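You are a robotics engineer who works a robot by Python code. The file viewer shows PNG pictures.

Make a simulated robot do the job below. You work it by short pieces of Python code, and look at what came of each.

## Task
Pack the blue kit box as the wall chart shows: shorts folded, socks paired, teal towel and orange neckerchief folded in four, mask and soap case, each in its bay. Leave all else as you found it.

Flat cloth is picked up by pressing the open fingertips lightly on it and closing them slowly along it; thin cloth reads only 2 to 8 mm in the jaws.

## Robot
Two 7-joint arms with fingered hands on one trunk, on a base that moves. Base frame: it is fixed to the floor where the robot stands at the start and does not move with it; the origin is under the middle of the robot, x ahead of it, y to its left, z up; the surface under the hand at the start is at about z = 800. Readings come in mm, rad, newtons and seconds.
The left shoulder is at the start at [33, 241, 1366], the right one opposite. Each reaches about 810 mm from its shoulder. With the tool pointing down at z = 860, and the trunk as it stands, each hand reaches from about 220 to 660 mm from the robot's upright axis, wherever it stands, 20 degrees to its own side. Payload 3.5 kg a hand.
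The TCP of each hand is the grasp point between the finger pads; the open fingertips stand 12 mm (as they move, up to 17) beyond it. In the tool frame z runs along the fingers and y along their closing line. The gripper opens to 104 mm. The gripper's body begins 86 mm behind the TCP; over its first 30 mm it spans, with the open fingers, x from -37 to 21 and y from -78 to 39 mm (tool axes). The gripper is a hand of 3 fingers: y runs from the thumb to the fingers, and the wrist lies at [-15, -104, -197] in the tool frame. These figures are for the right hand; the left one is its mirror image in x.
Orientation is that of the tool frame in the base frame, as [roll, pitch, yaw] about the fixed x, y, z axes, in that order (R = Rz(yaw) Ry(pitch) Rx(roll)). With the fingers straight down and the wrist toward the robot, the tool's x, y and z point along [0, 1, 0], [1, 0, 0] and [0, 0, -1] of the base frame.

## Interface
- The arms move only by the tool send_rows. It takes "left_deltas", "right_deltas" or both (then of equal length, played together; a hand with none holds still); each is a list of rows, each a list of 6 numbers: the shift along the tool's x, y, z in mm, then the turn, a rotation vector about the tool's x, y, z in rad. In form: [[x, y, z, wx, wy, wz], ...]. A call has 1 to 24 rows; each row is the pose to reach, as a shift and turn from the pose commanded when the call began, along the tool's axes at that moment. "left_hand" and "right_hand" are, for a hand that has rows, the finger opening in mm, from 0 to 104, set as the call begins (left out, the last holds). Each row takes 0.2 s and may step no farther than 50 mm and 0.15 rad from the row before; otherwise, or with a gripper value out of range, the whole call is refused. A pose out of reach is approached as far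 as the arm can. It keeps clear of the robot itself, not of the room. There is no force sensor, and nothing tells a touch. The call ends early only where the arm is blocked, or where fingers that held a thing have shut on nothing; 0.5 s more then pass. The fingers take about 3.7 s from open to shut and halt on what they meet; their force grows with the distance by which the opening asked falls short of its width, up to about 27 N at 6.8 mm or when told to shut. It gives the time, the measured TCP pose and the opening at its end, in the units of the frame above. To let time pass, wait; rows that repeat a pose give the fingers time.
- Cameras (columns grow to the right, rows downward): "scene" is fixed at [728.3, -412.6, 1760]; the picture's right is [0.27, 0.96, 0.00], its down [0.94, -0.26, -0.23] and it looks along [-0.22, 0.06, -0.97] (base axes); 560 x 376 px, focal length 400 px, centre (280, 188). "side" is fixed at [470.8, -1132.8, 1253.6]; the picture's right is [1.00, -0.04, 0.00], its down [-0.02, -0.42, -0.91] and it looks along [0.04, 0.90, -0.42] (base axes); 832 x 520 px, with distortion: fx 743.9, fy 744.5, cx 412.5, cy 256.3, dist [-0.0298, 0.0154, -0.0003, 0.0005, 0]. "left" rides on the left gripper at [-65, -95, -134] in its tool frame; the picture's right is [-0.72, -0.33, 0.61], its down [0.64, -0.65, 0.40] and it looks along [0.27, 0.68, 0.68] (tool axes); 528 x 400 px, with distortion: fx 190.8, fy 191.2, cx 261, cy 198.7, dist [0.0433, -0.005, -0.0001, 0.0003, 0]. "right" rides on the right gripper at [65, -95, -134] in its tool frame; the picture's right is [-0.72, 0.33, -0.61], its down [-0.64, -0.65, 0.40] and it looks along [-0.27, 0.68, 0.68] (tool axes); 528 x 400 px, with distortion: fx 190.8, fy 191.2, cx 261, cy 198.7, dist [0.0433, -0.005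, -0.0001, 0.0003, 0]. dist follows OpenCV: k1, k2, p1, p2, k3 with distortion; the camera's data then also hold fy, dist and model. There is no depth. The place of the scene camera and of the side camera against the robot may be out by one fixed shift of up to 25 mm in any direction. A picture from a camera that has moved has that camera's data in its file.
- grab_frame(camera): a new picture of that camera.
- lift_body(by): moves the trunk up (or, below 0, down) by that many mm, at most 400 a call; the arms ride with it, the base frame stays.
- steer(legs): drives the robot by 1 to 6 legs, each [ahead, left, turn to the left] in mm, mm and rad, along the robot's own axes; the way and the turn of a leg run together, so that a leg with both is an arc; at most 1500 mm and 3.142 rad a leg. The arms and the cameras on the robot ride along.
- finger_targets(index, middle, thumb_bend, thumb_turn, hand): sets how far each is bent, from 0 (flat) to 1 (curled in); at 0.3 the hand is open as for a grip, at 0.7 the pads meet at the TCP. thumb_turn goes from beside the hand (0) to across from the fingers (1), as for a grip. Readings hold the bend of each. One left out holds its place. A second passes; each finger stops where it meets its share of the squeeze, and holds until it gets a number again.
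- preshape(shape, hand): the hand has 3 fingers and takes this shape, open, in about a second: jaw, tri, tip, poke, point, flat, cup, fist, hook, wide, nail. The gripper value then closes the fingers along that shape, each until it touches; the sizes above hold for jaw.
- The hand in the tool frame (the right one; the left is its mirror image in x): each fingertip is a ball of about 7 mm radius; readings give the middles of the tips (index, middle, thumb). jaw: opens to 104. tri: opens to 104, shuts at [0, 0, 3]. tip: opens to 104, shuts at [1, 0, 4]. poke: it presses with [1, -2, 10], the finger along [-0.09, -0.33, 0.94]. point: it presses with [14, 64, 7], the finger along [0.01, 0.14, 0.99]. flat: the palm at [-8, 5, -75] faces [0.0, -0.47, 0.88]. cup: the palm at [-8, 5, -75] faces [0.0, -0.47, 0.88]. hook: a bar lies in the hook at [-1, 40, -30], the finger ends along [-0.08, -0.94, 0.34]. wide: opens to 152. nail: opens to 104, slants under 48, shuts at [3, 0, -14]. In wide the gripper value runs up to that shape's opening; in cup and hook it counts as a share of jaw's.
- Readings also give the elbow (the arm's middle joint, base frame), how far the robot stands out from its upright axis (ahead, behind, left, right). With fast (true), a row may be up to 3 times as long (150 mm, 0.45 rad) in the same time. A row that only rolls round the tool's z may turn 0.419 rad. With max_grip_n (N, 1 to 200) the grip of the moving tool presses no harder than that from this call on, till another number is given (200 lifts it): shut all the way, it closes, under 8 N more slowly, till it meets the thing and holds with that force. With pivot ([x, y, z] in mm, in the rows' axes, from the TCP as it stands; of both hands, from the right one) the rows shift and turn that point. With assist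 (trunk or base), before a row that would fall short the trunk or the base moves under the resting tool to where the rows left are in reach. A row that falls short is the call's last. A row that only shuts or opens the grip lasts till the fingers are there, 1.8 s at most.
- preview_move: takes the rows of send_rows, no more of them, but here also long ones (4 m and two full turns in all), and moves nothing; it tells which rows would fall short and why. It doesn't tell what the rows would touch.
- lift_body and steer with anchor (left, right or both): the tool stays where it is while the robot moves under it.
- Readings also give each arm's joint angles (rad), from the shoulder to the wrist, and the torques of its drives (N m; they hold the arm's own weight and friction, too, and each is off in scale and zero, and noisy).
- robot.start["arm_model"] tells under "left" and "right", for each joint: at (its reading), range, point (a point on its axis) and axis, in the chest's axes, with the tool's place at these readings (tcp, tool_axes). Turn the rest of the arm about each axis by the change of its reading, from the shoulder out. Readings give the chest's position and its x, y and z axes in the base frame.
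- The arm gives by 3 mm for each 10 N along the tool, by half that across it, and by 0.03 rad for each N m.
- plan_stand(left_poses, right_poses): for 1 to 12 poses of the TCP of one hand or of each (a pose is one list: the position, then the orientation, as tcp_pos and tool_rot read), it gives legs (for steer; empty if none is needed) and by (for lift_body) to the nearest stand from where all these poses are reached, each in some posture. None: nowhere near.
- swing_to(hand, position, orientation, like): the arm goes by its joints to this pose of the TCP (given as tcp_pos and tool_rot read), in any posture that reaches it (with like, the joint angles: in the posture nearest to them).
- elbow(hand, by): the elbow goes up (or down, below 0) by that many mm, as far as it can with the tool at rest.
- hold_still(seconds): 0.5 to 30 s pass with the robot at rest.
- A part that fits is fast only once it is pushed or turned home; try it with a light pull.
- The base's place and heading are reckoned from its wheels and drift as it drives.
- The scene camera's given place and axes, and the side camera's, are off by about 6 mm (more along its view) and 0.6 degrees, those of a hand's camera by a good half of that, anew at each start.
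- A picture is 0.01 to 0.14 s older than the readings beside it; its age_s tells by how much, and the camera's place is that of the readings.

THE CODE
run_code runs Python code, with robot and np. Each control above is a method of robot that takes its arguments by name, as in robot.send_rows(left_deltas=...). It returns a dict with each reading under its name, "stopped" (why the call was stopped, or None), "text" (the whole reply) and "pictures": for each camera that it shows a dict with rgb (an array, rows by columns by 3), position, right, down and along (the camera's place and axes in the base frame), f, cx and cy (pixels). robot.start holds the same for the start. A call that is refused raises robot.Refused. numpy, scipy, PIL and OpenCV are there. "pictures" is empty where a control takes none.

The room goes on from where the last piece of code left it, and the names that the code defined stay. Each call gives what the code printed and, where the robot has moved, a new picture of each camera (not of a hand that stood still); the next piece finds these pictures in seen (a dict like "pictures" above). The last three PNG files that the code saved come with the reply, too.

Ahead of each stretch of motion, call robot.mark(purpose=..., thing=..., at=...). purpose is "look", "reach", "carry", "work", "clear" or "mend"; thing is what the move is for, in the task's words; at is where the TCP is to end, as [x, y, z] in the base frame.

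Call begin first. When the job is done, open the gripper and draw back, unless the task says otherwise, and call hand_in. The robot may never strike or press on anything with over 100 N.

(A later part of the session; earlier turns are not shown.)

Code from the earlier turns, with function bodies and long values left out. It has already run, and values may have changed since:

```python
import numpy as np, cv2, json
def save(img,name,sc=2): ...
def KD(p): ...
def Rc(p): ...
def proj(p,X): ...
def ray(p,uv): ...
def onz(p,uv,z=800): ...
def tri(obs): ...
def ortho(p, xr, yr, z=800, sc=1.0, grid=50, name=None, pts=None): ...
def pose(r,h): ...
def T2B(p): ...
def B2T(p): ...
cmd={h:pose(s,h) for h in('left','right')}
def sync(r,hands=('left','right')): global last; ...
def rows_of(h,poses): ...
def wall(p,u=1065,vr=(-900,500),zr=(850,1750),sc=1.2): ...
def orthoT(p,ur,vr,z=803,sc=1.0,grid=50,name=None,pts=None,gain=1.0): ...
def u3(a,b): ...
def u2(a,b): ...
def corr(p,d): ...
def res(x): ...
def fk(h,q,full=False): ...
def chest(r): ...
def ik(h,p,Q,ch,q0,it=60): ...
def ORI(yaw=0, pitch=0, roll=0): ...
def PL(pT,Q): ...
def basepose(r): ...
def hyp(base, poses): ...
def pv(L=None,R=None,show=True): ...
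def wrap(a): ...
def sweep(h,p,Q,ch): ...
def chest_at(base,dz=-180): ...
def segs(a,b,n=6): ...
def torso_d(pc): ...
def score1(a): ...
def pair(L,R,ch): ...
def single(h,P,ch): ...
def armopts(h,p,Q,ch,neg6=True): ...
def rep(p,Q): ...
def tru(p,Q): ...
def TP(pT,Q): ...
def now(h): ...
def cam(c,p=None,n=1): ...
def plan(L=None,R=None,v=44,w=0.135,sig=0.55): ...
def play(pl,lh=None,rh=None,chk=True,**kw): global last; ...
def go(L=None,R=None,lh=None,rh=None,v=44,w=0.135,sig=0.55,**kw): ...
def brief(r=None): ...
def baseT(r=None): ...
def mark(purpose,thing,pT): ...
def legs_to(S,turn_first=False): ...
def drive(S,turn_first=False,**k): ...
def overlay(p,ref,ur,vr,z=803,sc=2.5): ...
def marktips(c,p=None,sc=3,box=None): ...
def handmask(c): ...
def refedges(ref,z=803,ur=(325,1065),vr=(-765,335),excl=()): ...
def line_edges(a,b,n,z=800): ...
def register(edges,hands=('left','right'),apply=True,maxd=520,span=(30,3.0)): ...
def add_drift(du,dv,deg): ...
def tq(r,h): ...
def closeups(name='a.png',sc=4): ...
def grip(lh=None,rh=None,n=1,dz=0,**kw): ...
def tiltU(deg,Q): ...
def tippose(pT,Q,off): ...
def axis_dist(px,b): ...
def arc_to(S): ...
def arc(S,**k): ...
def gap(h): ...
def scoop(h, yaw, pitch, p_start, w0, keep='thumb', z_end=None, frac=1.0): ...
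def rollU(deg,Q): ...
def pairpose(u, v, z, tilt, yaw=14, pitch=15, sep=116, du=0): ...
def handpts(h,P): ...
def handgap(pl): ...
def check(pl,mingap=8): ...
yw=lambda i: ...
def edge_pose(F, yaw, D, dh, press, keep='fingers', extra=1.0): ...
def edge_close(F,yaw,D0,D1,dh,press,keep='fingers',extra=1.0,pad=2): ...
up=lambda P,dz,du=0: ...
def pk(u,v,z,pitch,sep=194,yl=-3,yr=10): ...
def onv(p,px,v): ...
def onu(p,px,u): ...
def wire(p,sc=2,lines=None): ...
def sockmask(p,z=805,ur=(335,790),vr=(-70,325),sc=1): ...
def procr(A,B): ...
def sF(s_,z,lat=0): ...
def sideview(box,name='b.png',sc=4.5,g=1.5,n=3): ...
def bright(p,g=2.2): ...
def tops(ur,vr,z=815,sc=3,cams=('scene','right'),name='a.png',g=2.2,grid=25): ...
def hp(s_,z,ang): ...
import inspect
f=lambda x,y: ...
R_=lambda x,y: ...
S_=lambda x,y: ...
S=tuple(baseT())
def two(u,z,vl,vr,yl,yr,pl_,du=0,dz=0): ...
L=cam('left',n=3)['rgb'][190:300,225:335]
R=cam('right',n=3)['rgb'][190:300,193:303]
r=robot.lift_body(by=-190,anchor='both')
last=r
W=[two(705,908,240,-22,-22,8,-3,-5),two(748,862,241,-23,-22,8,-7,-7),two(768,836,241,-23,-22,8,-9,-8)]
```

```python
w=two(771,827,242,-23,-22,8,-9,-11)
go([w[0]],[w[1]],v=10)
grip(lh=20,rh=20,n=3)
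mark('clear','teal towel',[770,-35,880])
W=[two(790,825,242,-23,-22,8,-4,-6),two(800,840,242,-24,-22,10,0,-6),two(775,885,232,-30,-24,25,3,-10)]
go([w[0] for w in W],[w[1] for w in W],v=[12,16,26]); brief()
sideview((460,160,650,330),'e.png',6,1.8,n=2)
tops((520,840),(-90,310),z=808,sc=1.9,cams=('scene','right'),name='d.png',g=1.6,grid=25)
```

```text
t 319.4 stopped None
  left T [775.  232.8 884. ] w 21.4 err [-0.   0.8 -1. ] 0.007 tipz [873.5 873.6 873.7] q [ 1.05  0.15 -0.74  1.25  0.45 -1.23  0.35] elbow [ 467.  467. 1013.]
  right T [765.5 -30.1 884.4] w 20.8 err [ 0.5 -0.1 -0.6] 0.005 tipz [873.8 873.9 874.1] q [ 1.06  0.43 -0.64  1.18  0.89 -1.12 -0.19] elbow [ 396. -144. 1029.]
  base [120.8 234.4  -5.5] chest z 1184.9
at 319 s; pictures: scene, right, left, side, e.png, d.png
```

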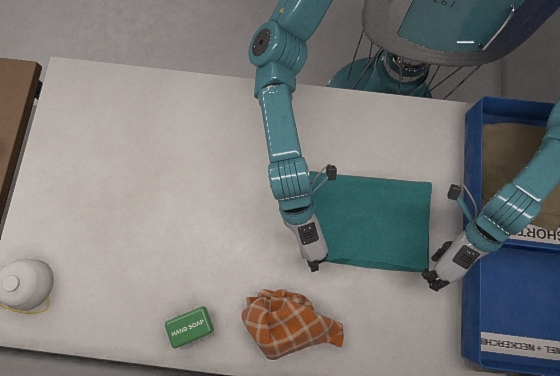

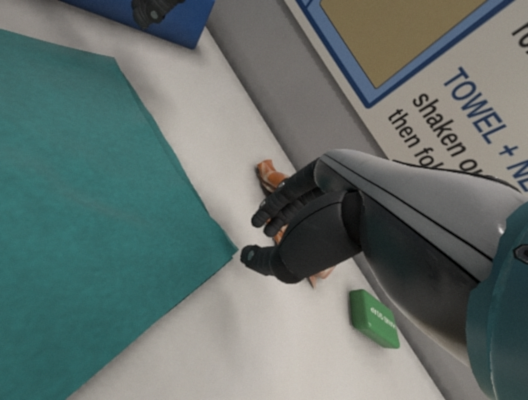

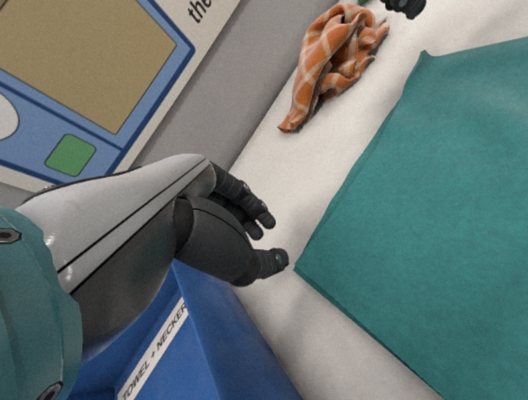

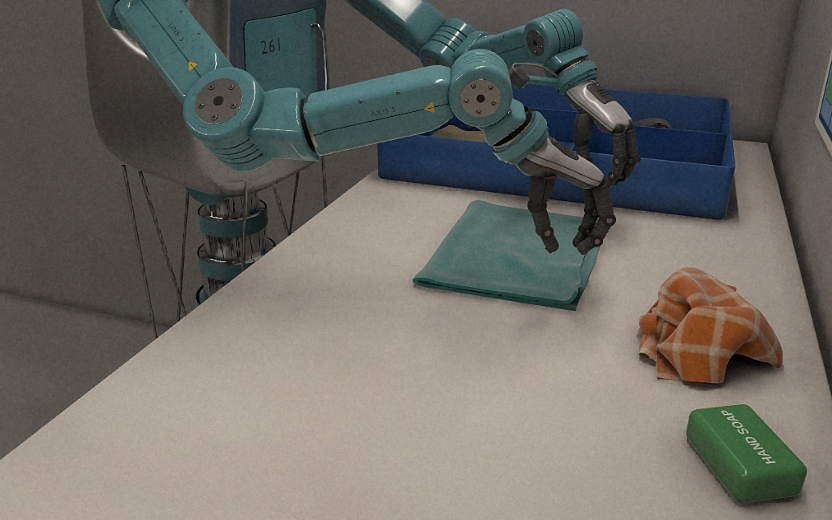

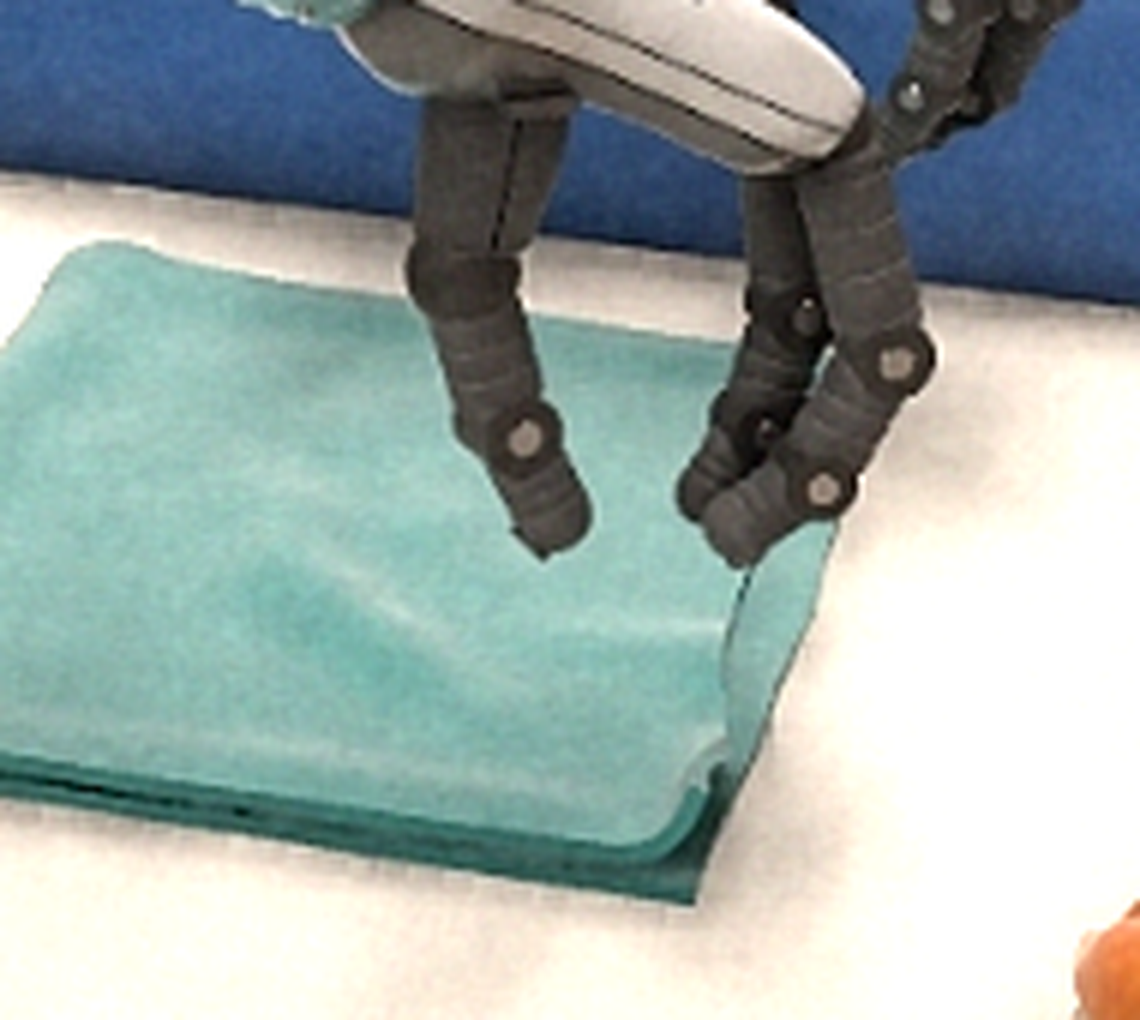

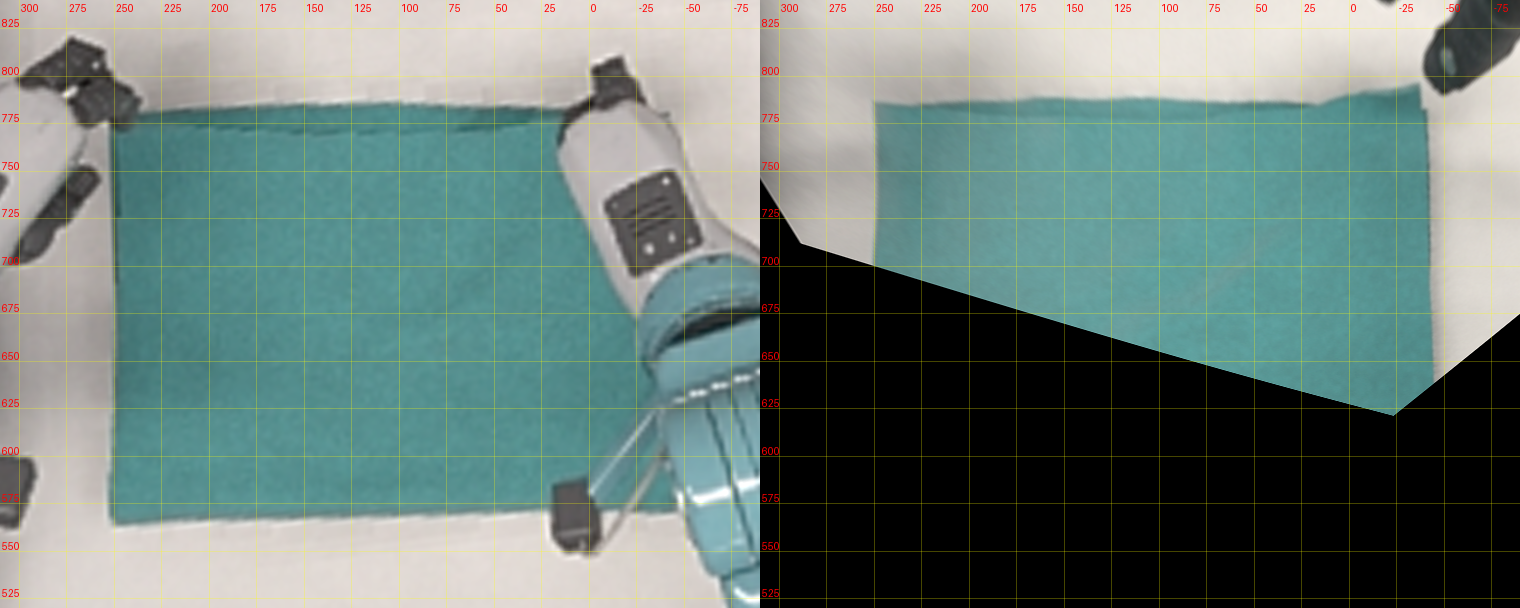

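```python
def edge_pose(F,yaw,D,dh,press,keep='fingers',extra=1.0,roll=0):
    pit=np.degrees(np.arcsin(np.clip(dh/D,-.6,.6)))+extra; Q=ORI(yaw,pit,roll)
    o=np.array([0,D/2 if keep=='fingers' else -D/2,3.8 if keep=='fingers' else 3.0])
    return TP(np.array(F,float)-[0,0,press]-B2T(Q.apply(o)),Q)
def edge_close(F,yaw,D0,D1,dh,press,keep='fingers',extra=1.0,pad=2,roll=0,dh0=None):
    n=int(np.ceil((D0-D1)/5.6)); dh0=dh if dh0 is None else dh0
    return [edge_pose(F,yaw,max(D1,D0-5.6*(i+1)),dh0+(dh-dh0)*min(1,(i+1)/n),press,keep,extra,roll) for i in range(n+pad)]
ch=chest_at(S,-182)
for yr,rr,yl,rl in[(55,0,-90,0),(55,0,-90,10),(58,0,-80,10),(58,0,-100,10),(60,4,-90,8),(55,0,-70,10)]:
    FRr=np.array([767.,-12.,815.]); FLl=np.array([588.,-10.,815.])
    r0=edge_pose(FRr,yr,58,6.3,3.6,roll=rr); l0=edge_pose(FLl,yl,58,-6.3,3.6,'thumb',roll=rl)
    r1=edge_close(FRr,yr,58,22,3.5,3.8,roll=rr)[-1]; l1=edge_close(FLl,yl,58,22,-3.5,3.8,'thumb',roll=rl)[-1]
    print(yr,rr,yl,rl,handgap({'left':[l0,l1],'right':[r0,r1]}).round(),[ (round(s[0]),s[1][2:]) if s[0]>-900 else s for s in(pair(l0,r0,ch),pair(l1,r1,ch))])
```

```text
55 0 -90 0 [2. 7.] [(-999, (True, False)), (-999, (True, False))]
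55 0 -90 10 [18. 24.] [(-999, (True, False)), (8, (8, 27, 17))]
58 0 -80 10 [13. 20.] [(-999, (True, False)), (6, (8, 6, 15))]
58 0 -100 10 [34. 38.] [(-999, (True, False)), (-999, (True, False))]
60 4 -90 8 [35. 40.] [(-999, (True, True)), (-999, (True, True))]
55 0 -70 10 [-2.  7.] [(-999, (True, False)), (-999, (True, False))]
at 319 s; pictures: none, as the robot has not moved
```

```python
FRr=np.array([767.,-12.,815.]); FLl=np.array([588.,-10.,815.])
def sc2(L,R,ch):
    s=pair(L,R,ch); return (round(s[0]),)+tuple(s[1][2:]) if s[0]>-900 else s[1]
yr,yl,rl=62,-95,8
r0=edge_pose(FRr,yr,58,6.3,3.6); l0=edge_pose(FLl,yl,58,-6.3,3.6,'thumb',roll=rl)
print(handgap({'left':[l0],'right':[r0]}))
for S_ in[(145,140,0),(145,110,0),(145,70,0),(140,70,8),(140,110,8),(145,30,0)]:
    ch=chest_at(S_,-182)
    print(S_,sc2(l0,r0,ch),sc2(TP([588,105,930],ORI(-80,0,5)),TP([755,105,930],ORI(55,5)),ch),sc2(TP([588,240,830],ORI(-60,0)),TP([757,240,830],ORI(50,5)),ch),
          single('left',TP([745,475,830],ORI(0,0)),ch)[0],single('left',TP([925,475,1030],ORI(0,25)),ch)[0],single('right',TP([884,-150,815],ORI(0,15)),ch)[0])
```

```text
[34.25616235]
(145, 140, 0) (28, 56, 104, 28) (9, 124, 122, 9) (-7, 104, 68, -7) 137 128 76
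(145, 110, 0) (28, 74, 104, 28) (9, 116, 114, 9) (-7, 103, 35, -7) 137 106 83
(145, 70, 0) (28, 89, 104, 28) (9, 104, 102, 9) (False, True) 137 70 85
(140, 70, 8) (28, 63, 104, 28) (9, 125, 126, 9) (-7, 135, 61, -7) 137 -999 89
(140, 110, 8) (28, 34, 104, 28) (9, 114, 136, 9) (-7, 135, 87, -7) 137 0 89
(145, 30, 0) (28, 103, 104, 28) (9, 97, 88, 9) (False, True) 137 26 78
at 319 s; pictures: none, as the robot has not moved
```

```python
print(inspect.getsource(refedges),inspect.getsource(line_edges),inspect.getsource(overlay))
mark('reach','teal towel',[800,-85,884])
r=arc((143,120,0)); brief()
tops((480,900),(-150,340),z=806,sc=1.0,cams=('scene','left','right'),name='d.png',g=1.6,grid=50)
```

```text
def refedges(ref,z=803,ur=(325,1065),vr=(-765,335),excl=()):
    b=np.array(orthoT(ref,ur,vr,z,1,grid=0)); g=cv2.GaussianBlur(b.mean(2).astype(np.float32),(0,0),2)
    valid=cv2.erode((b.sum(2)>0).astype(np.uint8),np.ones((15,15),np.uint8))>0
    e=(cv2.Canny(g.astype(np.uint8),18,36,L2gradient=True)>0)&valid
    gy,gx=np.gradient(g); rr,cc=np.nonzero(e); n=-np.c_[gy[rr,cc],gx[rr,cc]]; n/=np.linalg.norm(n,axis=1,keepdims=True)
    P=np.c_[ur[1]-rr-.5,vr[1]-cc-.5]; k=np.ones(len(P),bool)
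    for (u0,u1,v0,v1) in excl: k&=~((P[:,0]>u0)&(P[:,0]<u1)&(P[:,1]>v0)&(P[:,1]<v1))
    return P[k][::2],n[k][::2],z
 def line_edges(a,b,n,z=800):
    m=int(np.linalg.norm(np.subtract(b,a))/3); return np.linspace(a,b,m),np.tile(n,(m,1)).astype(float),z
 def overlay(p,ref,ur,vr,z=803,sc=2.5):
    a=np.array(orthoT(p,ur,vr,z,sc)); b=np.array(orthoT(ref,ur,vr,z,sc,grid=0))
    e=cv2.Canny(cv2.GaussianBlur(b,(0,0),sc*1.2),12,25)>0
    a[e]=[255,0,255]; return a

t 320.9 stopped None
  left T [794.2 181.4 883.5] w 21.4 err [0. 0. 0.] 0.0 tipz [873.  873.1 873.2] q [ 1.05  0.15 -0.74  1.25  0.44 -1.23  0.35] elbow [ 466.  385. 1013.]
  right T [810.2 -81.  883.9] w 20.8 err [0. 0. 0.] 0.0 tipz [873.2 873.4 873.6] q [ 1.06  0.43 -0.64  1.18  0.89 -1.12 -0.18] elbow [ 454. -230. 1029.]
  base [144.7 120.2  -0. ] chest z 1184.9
at 321 s; pictures: scene, right, left, side, d.png
```

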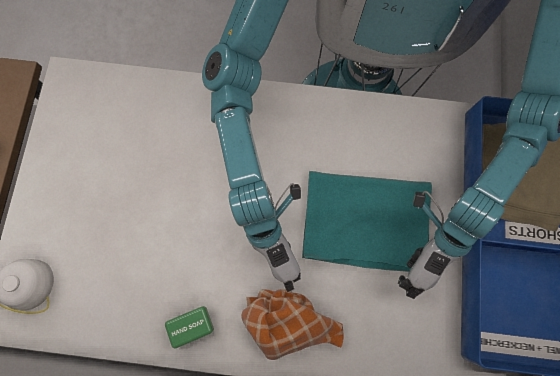

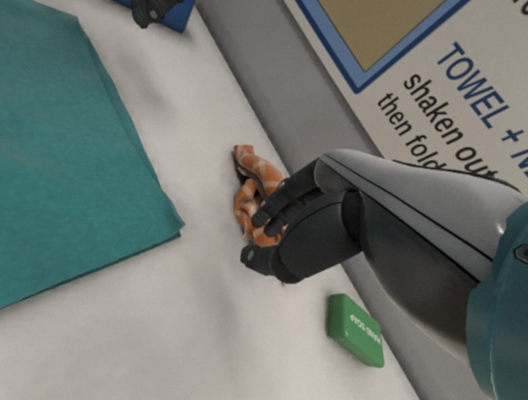

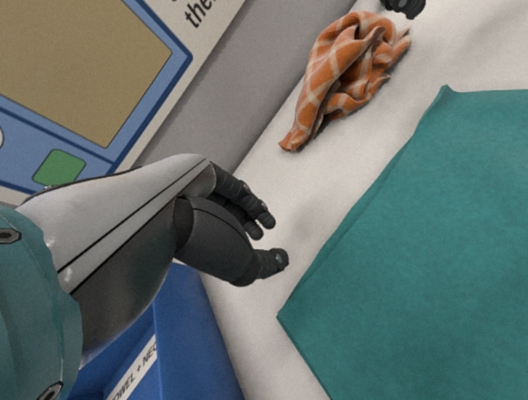

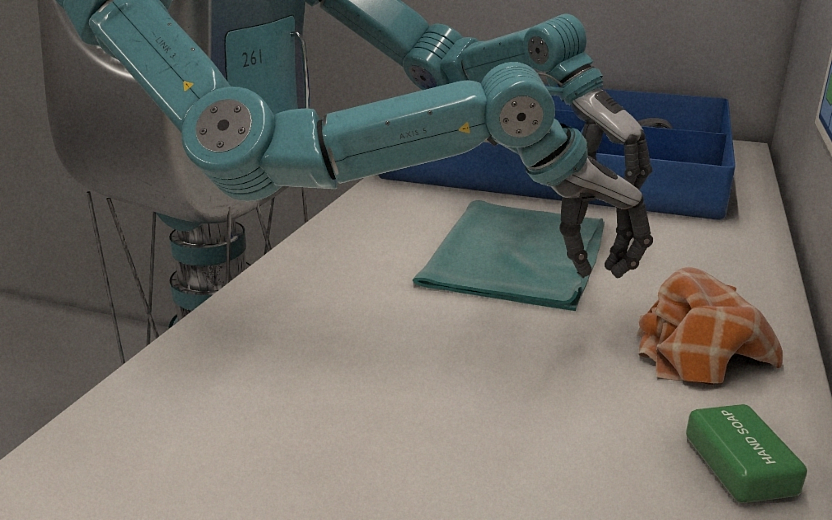

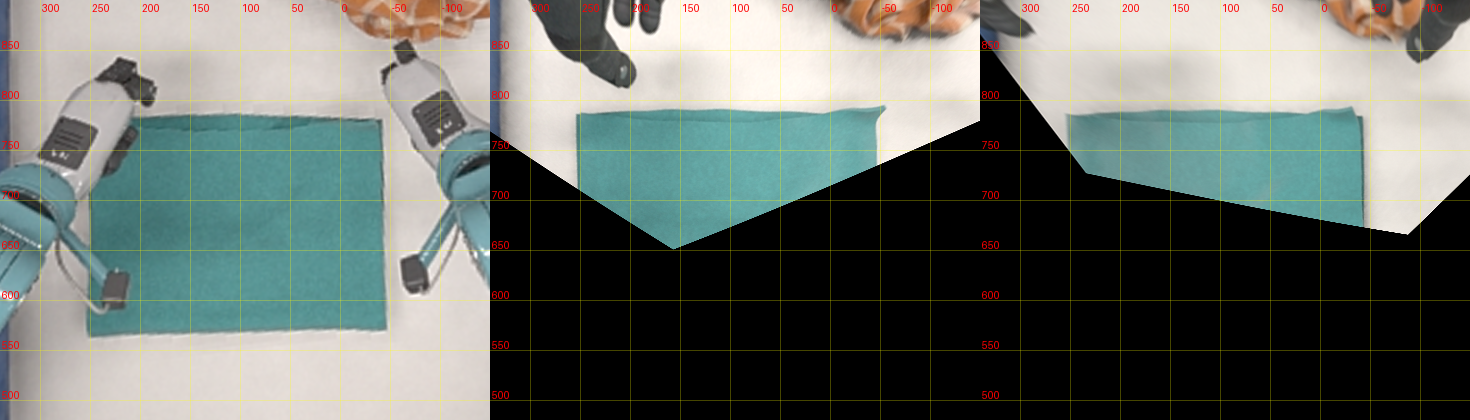

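```python
yr,yl,rl=63,-95,7
FRr=np.array([769.,-10.,815.]); FLl=np.array([593.,-14.,815.])
r0=edge_pose(FRr,yr,60,6.3,3.6); l0=edge_pose(FLl,yl,58,-6.3,3.6,'thumb',roll=rl)
pl=plan([TP([700,120,895],ORI(-55,0,2)),TP([620,10,880],ORI(-82,-3,5)),up(l0,42)],[TP([790,-68,880],ORI(45,5)),TP([768,-48,868],ORI(58,7)),up(r0,42)],v=[40,40,26]); print(handgap(pl).round())
mark('reach','teal towel',[755,-37,815])
play(pl,lh=44,rh=46); brief()
tops((540,820),(-110,60),z=808,sc=2.8,cams=('scene','left','right'),name='d.png',g=1.6,grid=25)
```

```text
[178. 163. 147. 133. 121. 108.  92.  78.  52.  37.  29.  29.  30.]
t 324.0 stopped None
  left T [590.  -43.5 854.3] w 44.2 err [-0.1 -0.5  0.6] 0.003 tipz [839.6 842.  846.4] q [ 1.2  -0.11 -1.29  1.25  1.1  -1.14 -0.48] elbow [ 478.  300. 1042.]
  right T [754.9 -37.  853.6] w 46.1 err [-0.3 -0.1  0.1] 0.005 tipz [845.5 845.9 841.6] q [ 0.99  0.42 -0.62  1.16  1.27 -1.19 -0.83] elbow [ 441. -229. 1012.]
  base [144.9 119.7  -0. ] chest z 1184.7
at 324 s; pictures: scene, right, left, side, d.png
```

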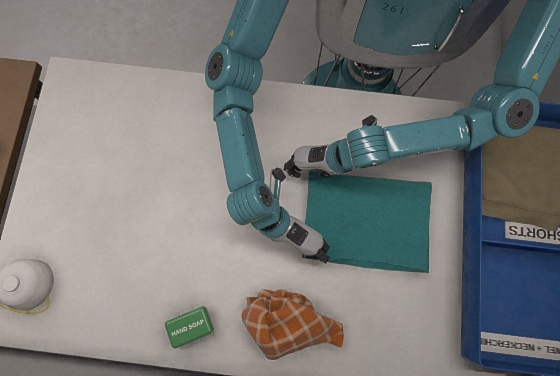

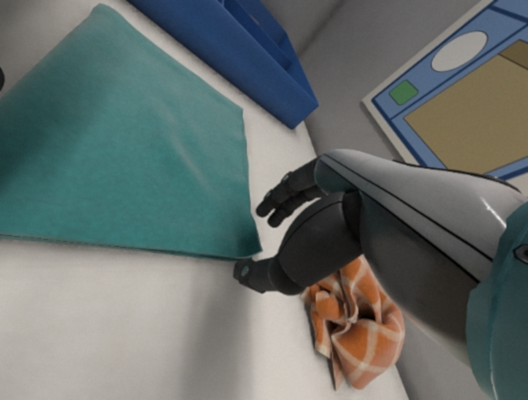

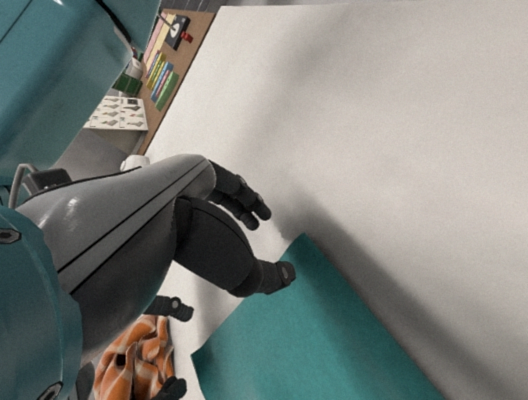

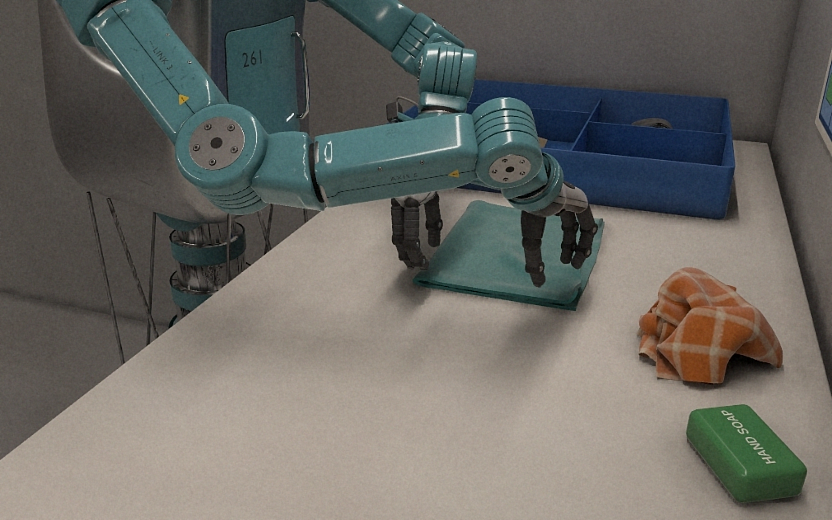

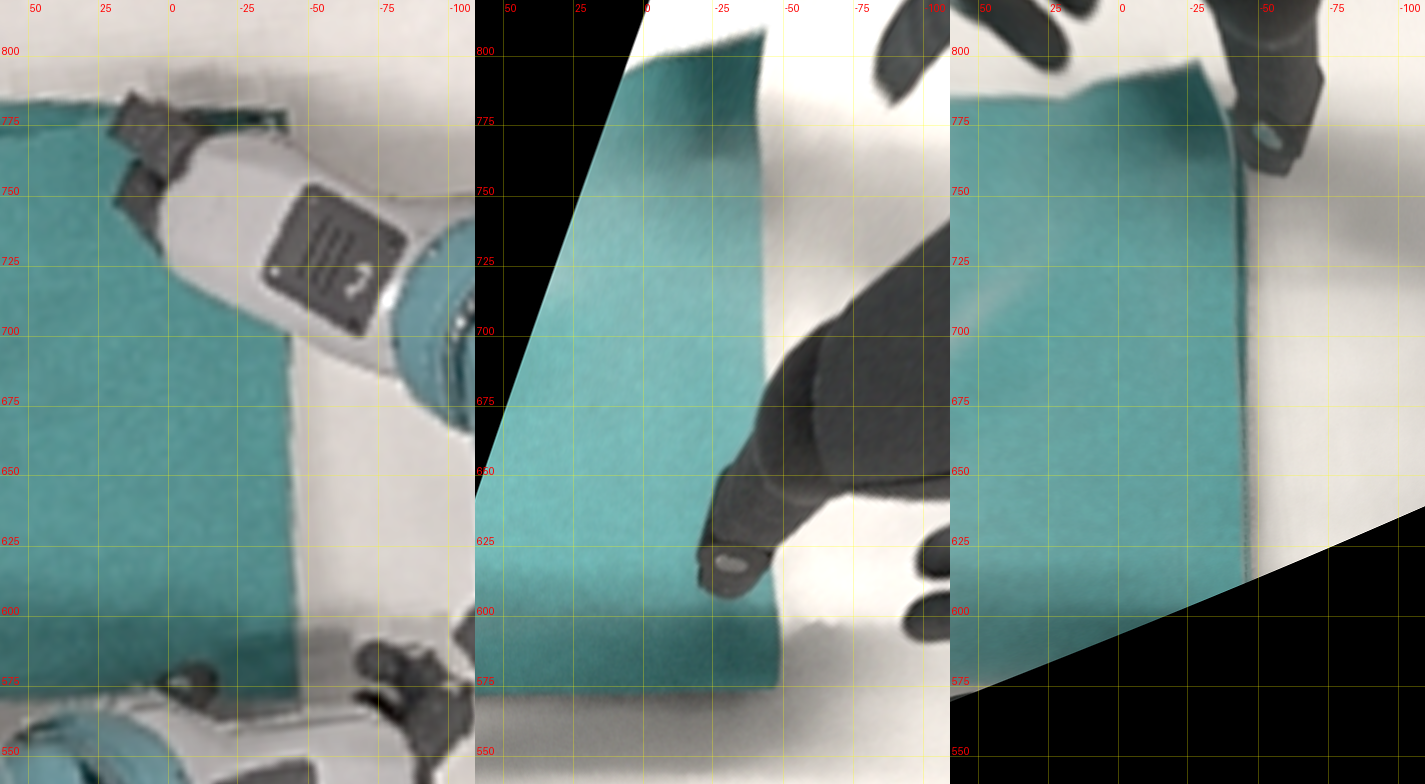

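```python
go([l0],[r0],v=15,sig=0.45); brief()
mark('work','teal towel',[764,-20,815])
play({'left':edge_close(FLl,yl,60,22,-3.5,4.0,'thumb',roll=rl,dh0=-6.3),'right':edge_close(FRr,yr,60,22,3.5,4.0,dh0=6.3)},lh=0,rh=0); brief(); print(gap('left'),gap('right'))
closeups('a.png',3.5)
sideview((380,190,620,330),'e.png',5.5,1.8,n=2)
```

```text
t 325.3 stopped None
  left T [589.7 -43.5 814.7] w 44.2 err [-0.4 -0.5  3. ] 0.006 tipz [802.  802.4 806.7] q [ 1.25 -0.1  -1.49  1.17  1.24 -0.95 -0.48] elbow [ 483.  300. 1052.]
  right T [755.9 -36.6 815.5] w 46.4 err [0.6 0.3 4. ] 0.003 tipz [807.5 807.9 802.1] q [ 0.96  0.39 -0.62  1.05  1.28 -1.13 -0.93] elbow [ 439. -218. 1003.]
  base [144.8 119.7  -0. ] chest z 1185.5
t 327.6 stopped None
  left T [592.1 -25.2 814.4] w 1.0 err [0.5 0.1 2. ] 0.006 tipz [803.9 805.4 807.2] q [ 1.27 -0.08 -1.5   1.2   1.23 -0.99 -0.46] elbow [ 486.  310. 1056.]
  right T [764.2 -19.4 816.3] w 0.0 err [0.4 0.9 3.5] 0.007 tipz [805.2 806.3 802.4] q [ 0.96  0.35 -0.6   1.    1.31 -1.09 -0.99] elbow [ 442. -207. 1001.]
  base [144.9 119.8  -0. ] chest z 1185.3
[ 0.5  1.8 11.4 13.3] [ 5.3  7.1 17.4 18.6]
at 328 s; pictures: scene, right, left, side, a.png, e.png
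```

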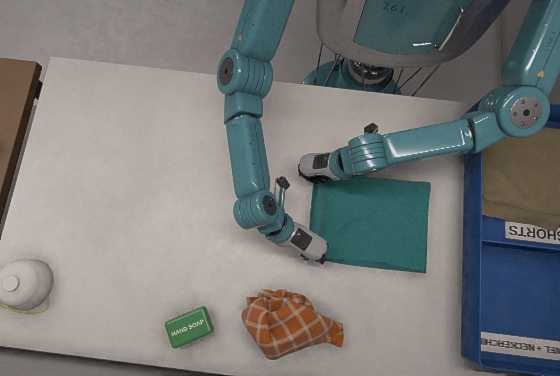

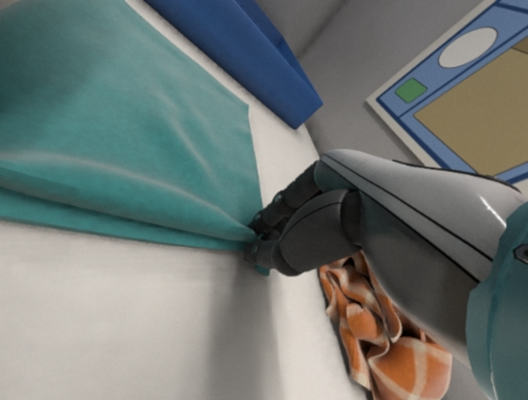

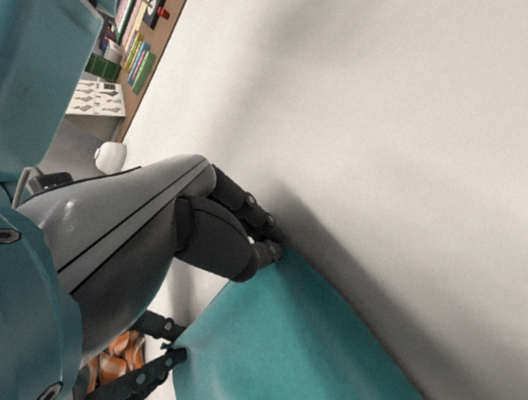

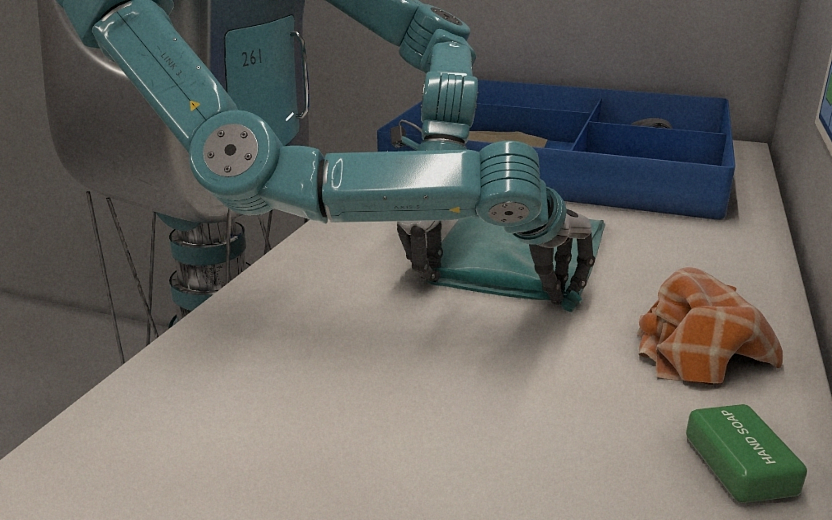

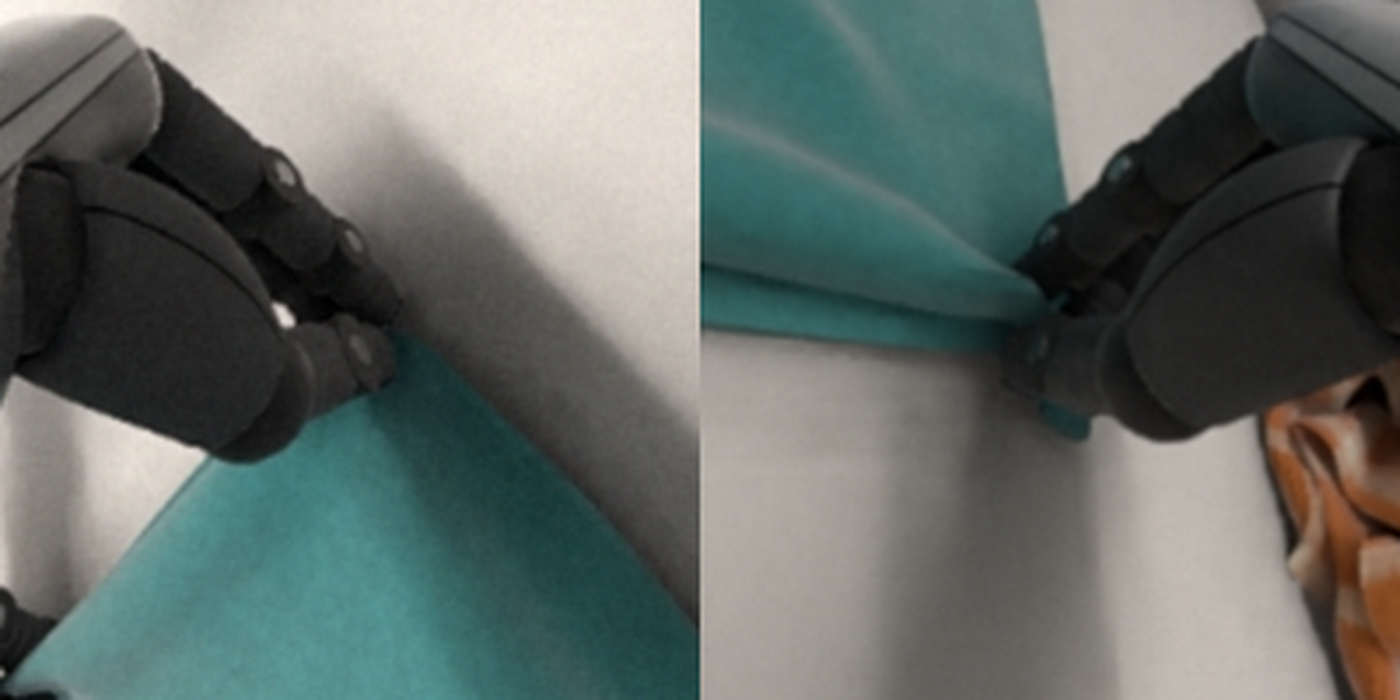

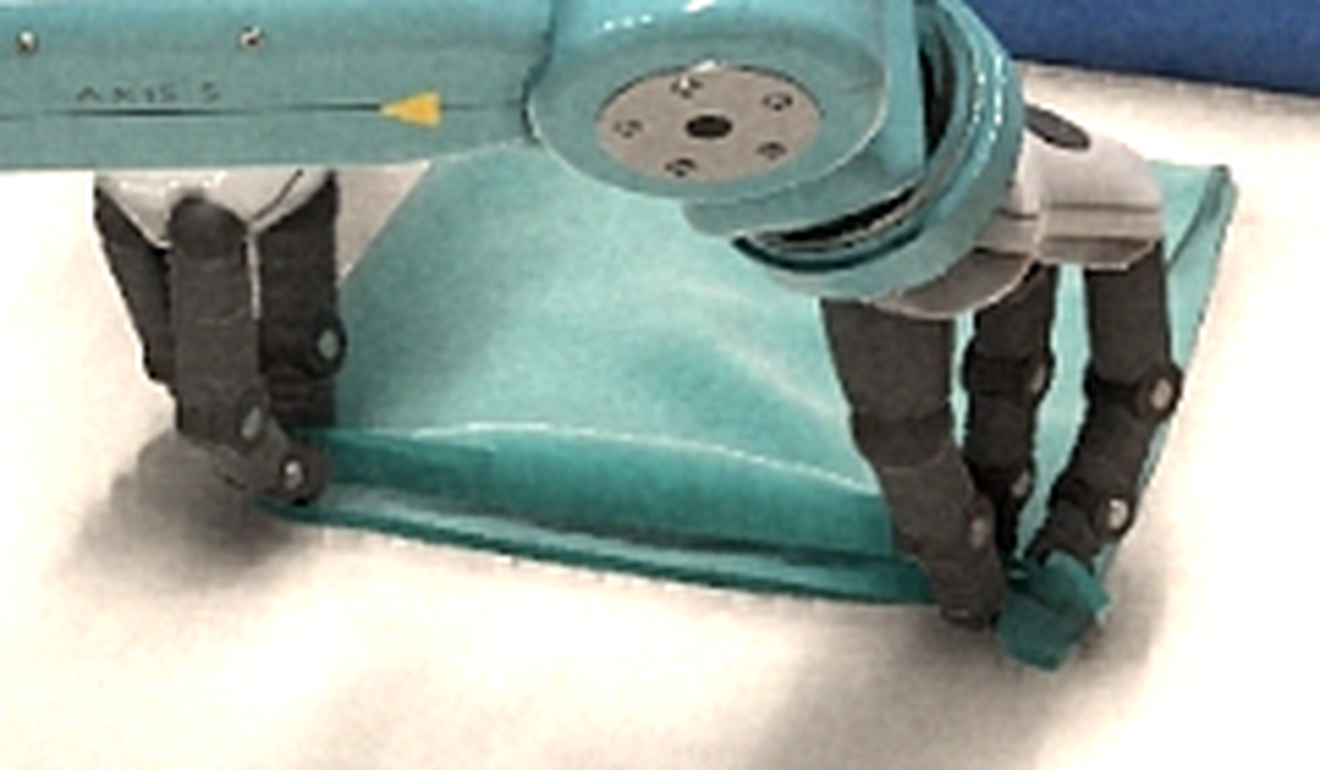

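```python
def f2(v,z,pl_=-6,pr_=7,ul=592,ur=764,dv=5,yl=-93,yr=63,rl=7): return TP([ul,v,z],ORI(yl,pl_,rl)),TP([ur,v+dv,z],ORI(yr,pr_))
mark('work','teal towel',[764,235,832])
W=[f2(-22,830),f2(8,872,-4,5)]
go([w[0] for w in W],[w[1] for w in W],v=[10,20]); brief(); print(gap('left'),gap('right'))
closeups('a.png',3.5)
sideview((380,170,620,330),'e.png',5.5,1.8,n=1)
```

```text
t 329.4 stopped None
  left T [592.    8.5 873.1] w 0.0 err [0.  0.5 1.1] 0.003 tipz [862.5 864.3 864.5] q [ 1.32  0.1  -1.42  1.48  1.24 -1.06 -0.35] elbow [ 498.  364. 1071.]
  right T [763.7  12.9 872.3] w 0.0 err [-0.3 -0.1  0.3] 0.002 tipz [861.4 861.3 859.7] q [ 1.07  0.32 -0.67  1.12  1.19 -1.21 -0.72] elbow [ 462. -197. 1024.]
  base [144.8 119.7  -0. ] chest z 1185.2
[ 0.4  0.1 11.2 13.4] [ 5.2  5.1 17.1 17. ]
at 330 s; pictures: scene, right, left, side, a.png, e.png
```

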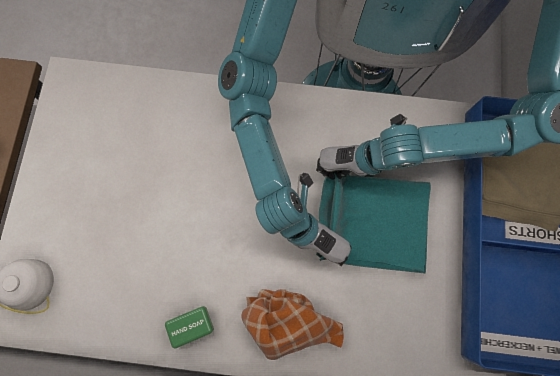

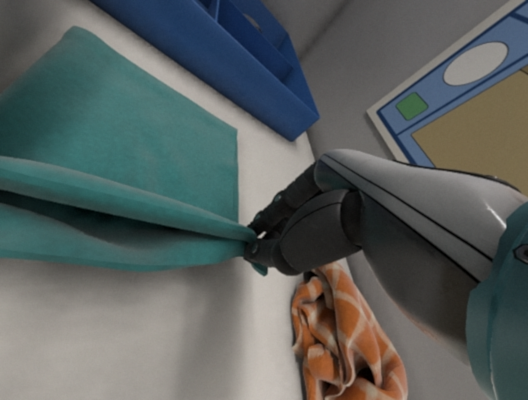

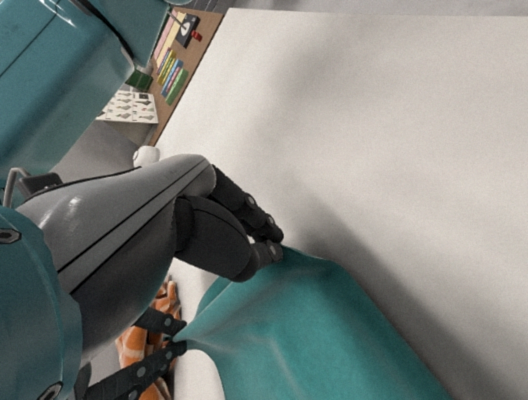

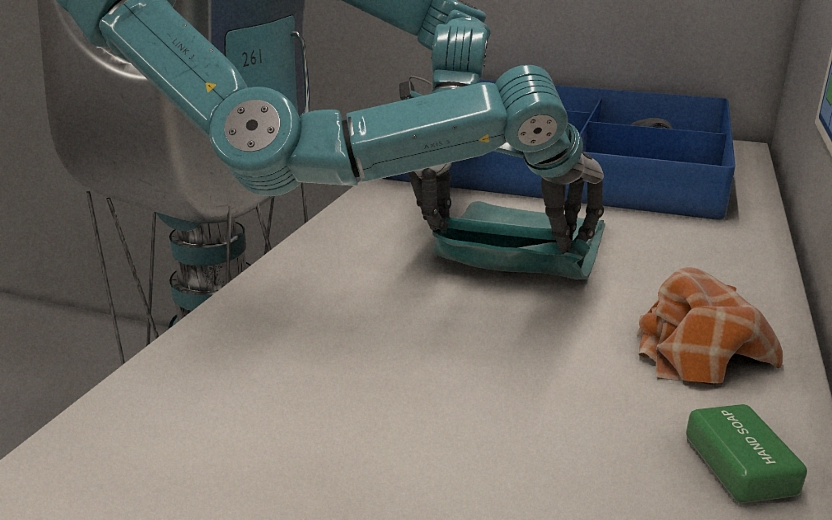

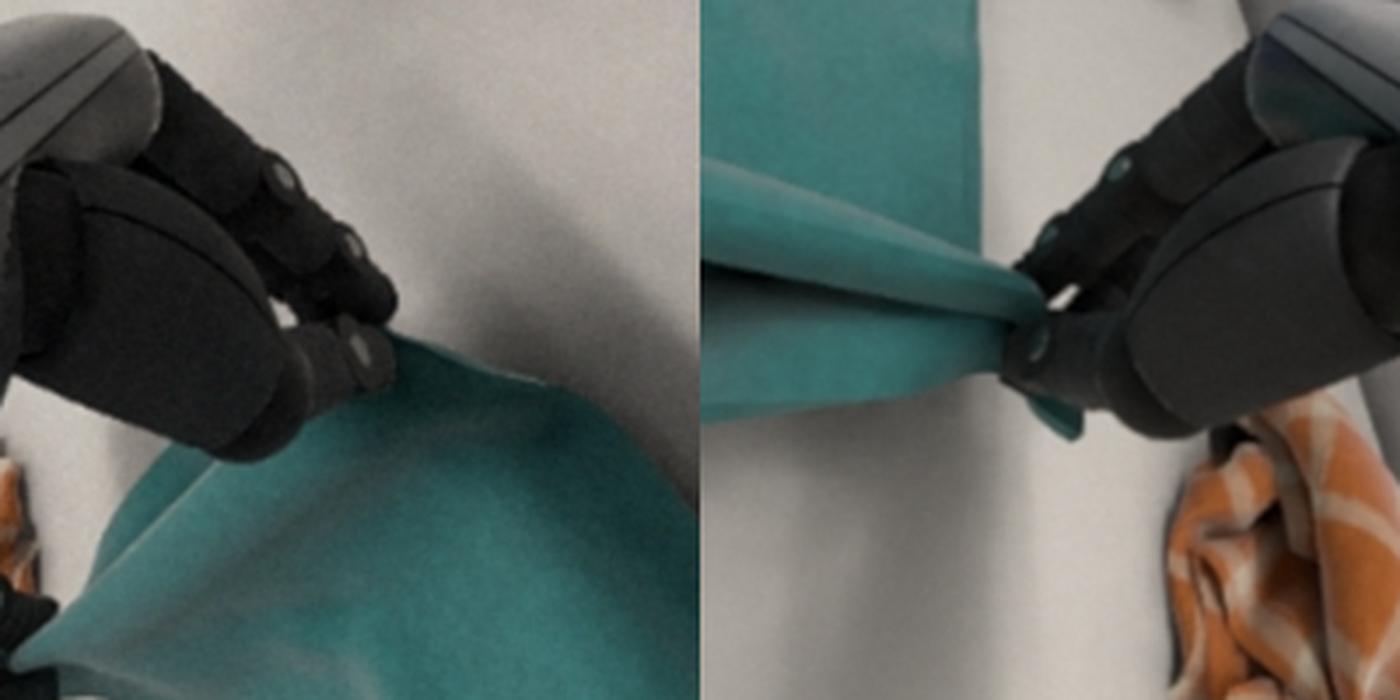

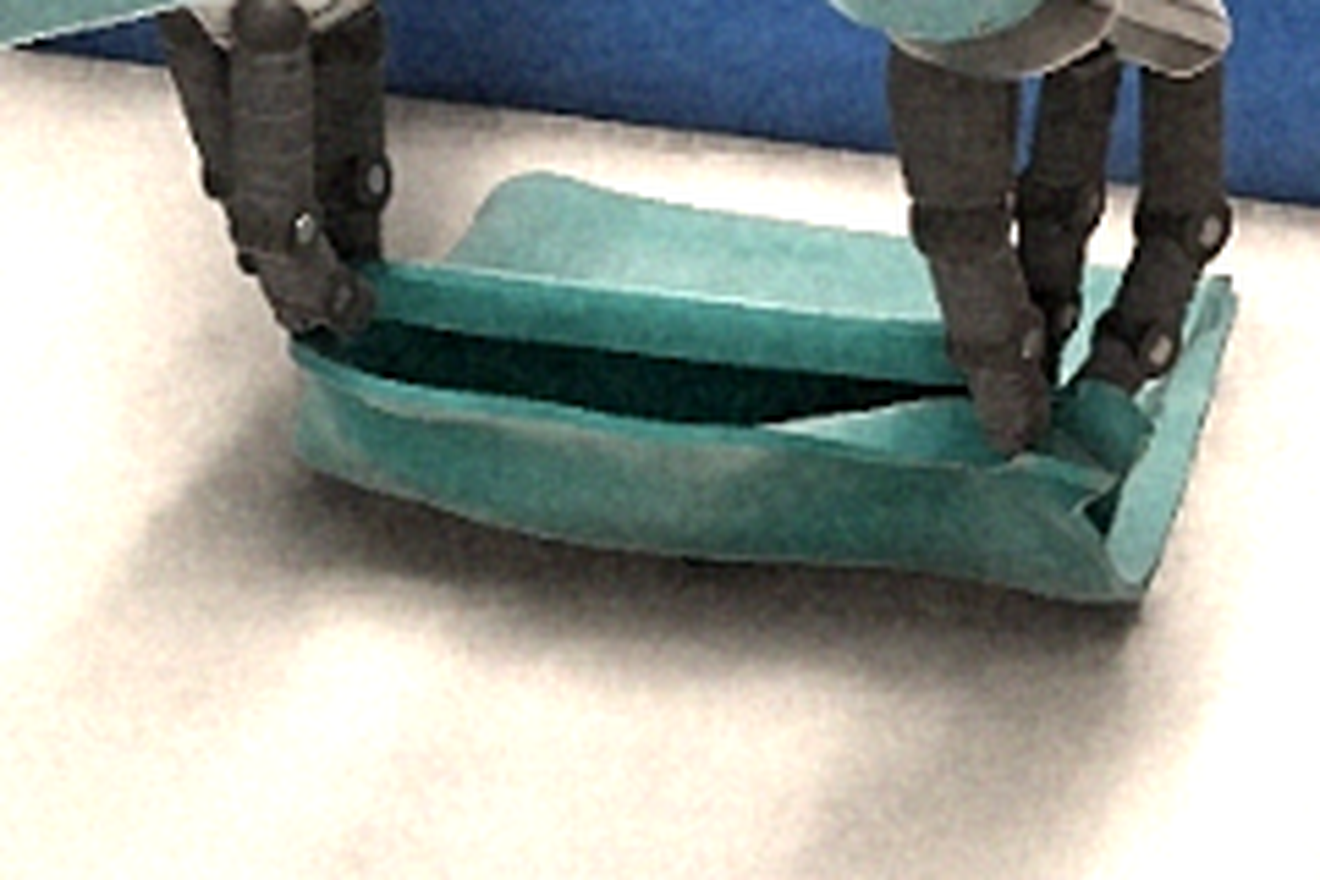

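```python
W=[f2(55,912,-2,5,dv=3,yr=61),f2(105,932,0,5,dv=0,yr=59),f2(160,906,2,5,dv=-2,yr=57,yl=-95),f2(208,864,4,5,dv=-4,yr=56,yl=-96),f2(230,838,5,4,dv=-4,yr=56,yl=-96)]
pl=plan([w[0] for w in W],[w[1] for w in W],v=[26,28,28,24,14]); print(handgap(pl).round())
play(pl); brief(); print(gap('left'),gap('right'))
closeups('a.png',3.5)
sideview((420,150,640,300),'e.png',6,1.8,n=2)
tops((520,840),(20,320),z=812,sc=2.4,cams=('scene','right'),name='d.png',g=1.6,grid=25)
```

```text
[37. 36. 36. 35. 34. 34. 34. 34. 34. 34. 35. 35. 35.]
t 332.5 stopped None
  left T [592.6 230.  838.8] w 0.0 err [ 0.6 -0.   0.8] 0.006 tipz [828.3 828.8 828.6] q [ 1.11  0.8  -1.27  1.78  1.63 -0.93 -0.96] elbow [ 409.  557. 1057.]
  right T [764.  226.4 838.4] w 0.0 err [-0.   0.4  0.4] 0.007 tipz [827.3 827.4 825.8] q [ 1.26 -0.19 -1.06  0.6   1.1  -0.82 -0.4 ] elbow [ 484.  -40. 1067.]
  base [144.8 119.7  -0. ] chest z 1185.1
[ 0.4  1.1 11.2 14.1] [ 4.5  5.2 15.9 17.4]
at 333 s; pictures: scene, right, left, side, a.png, e.png, d.png
```

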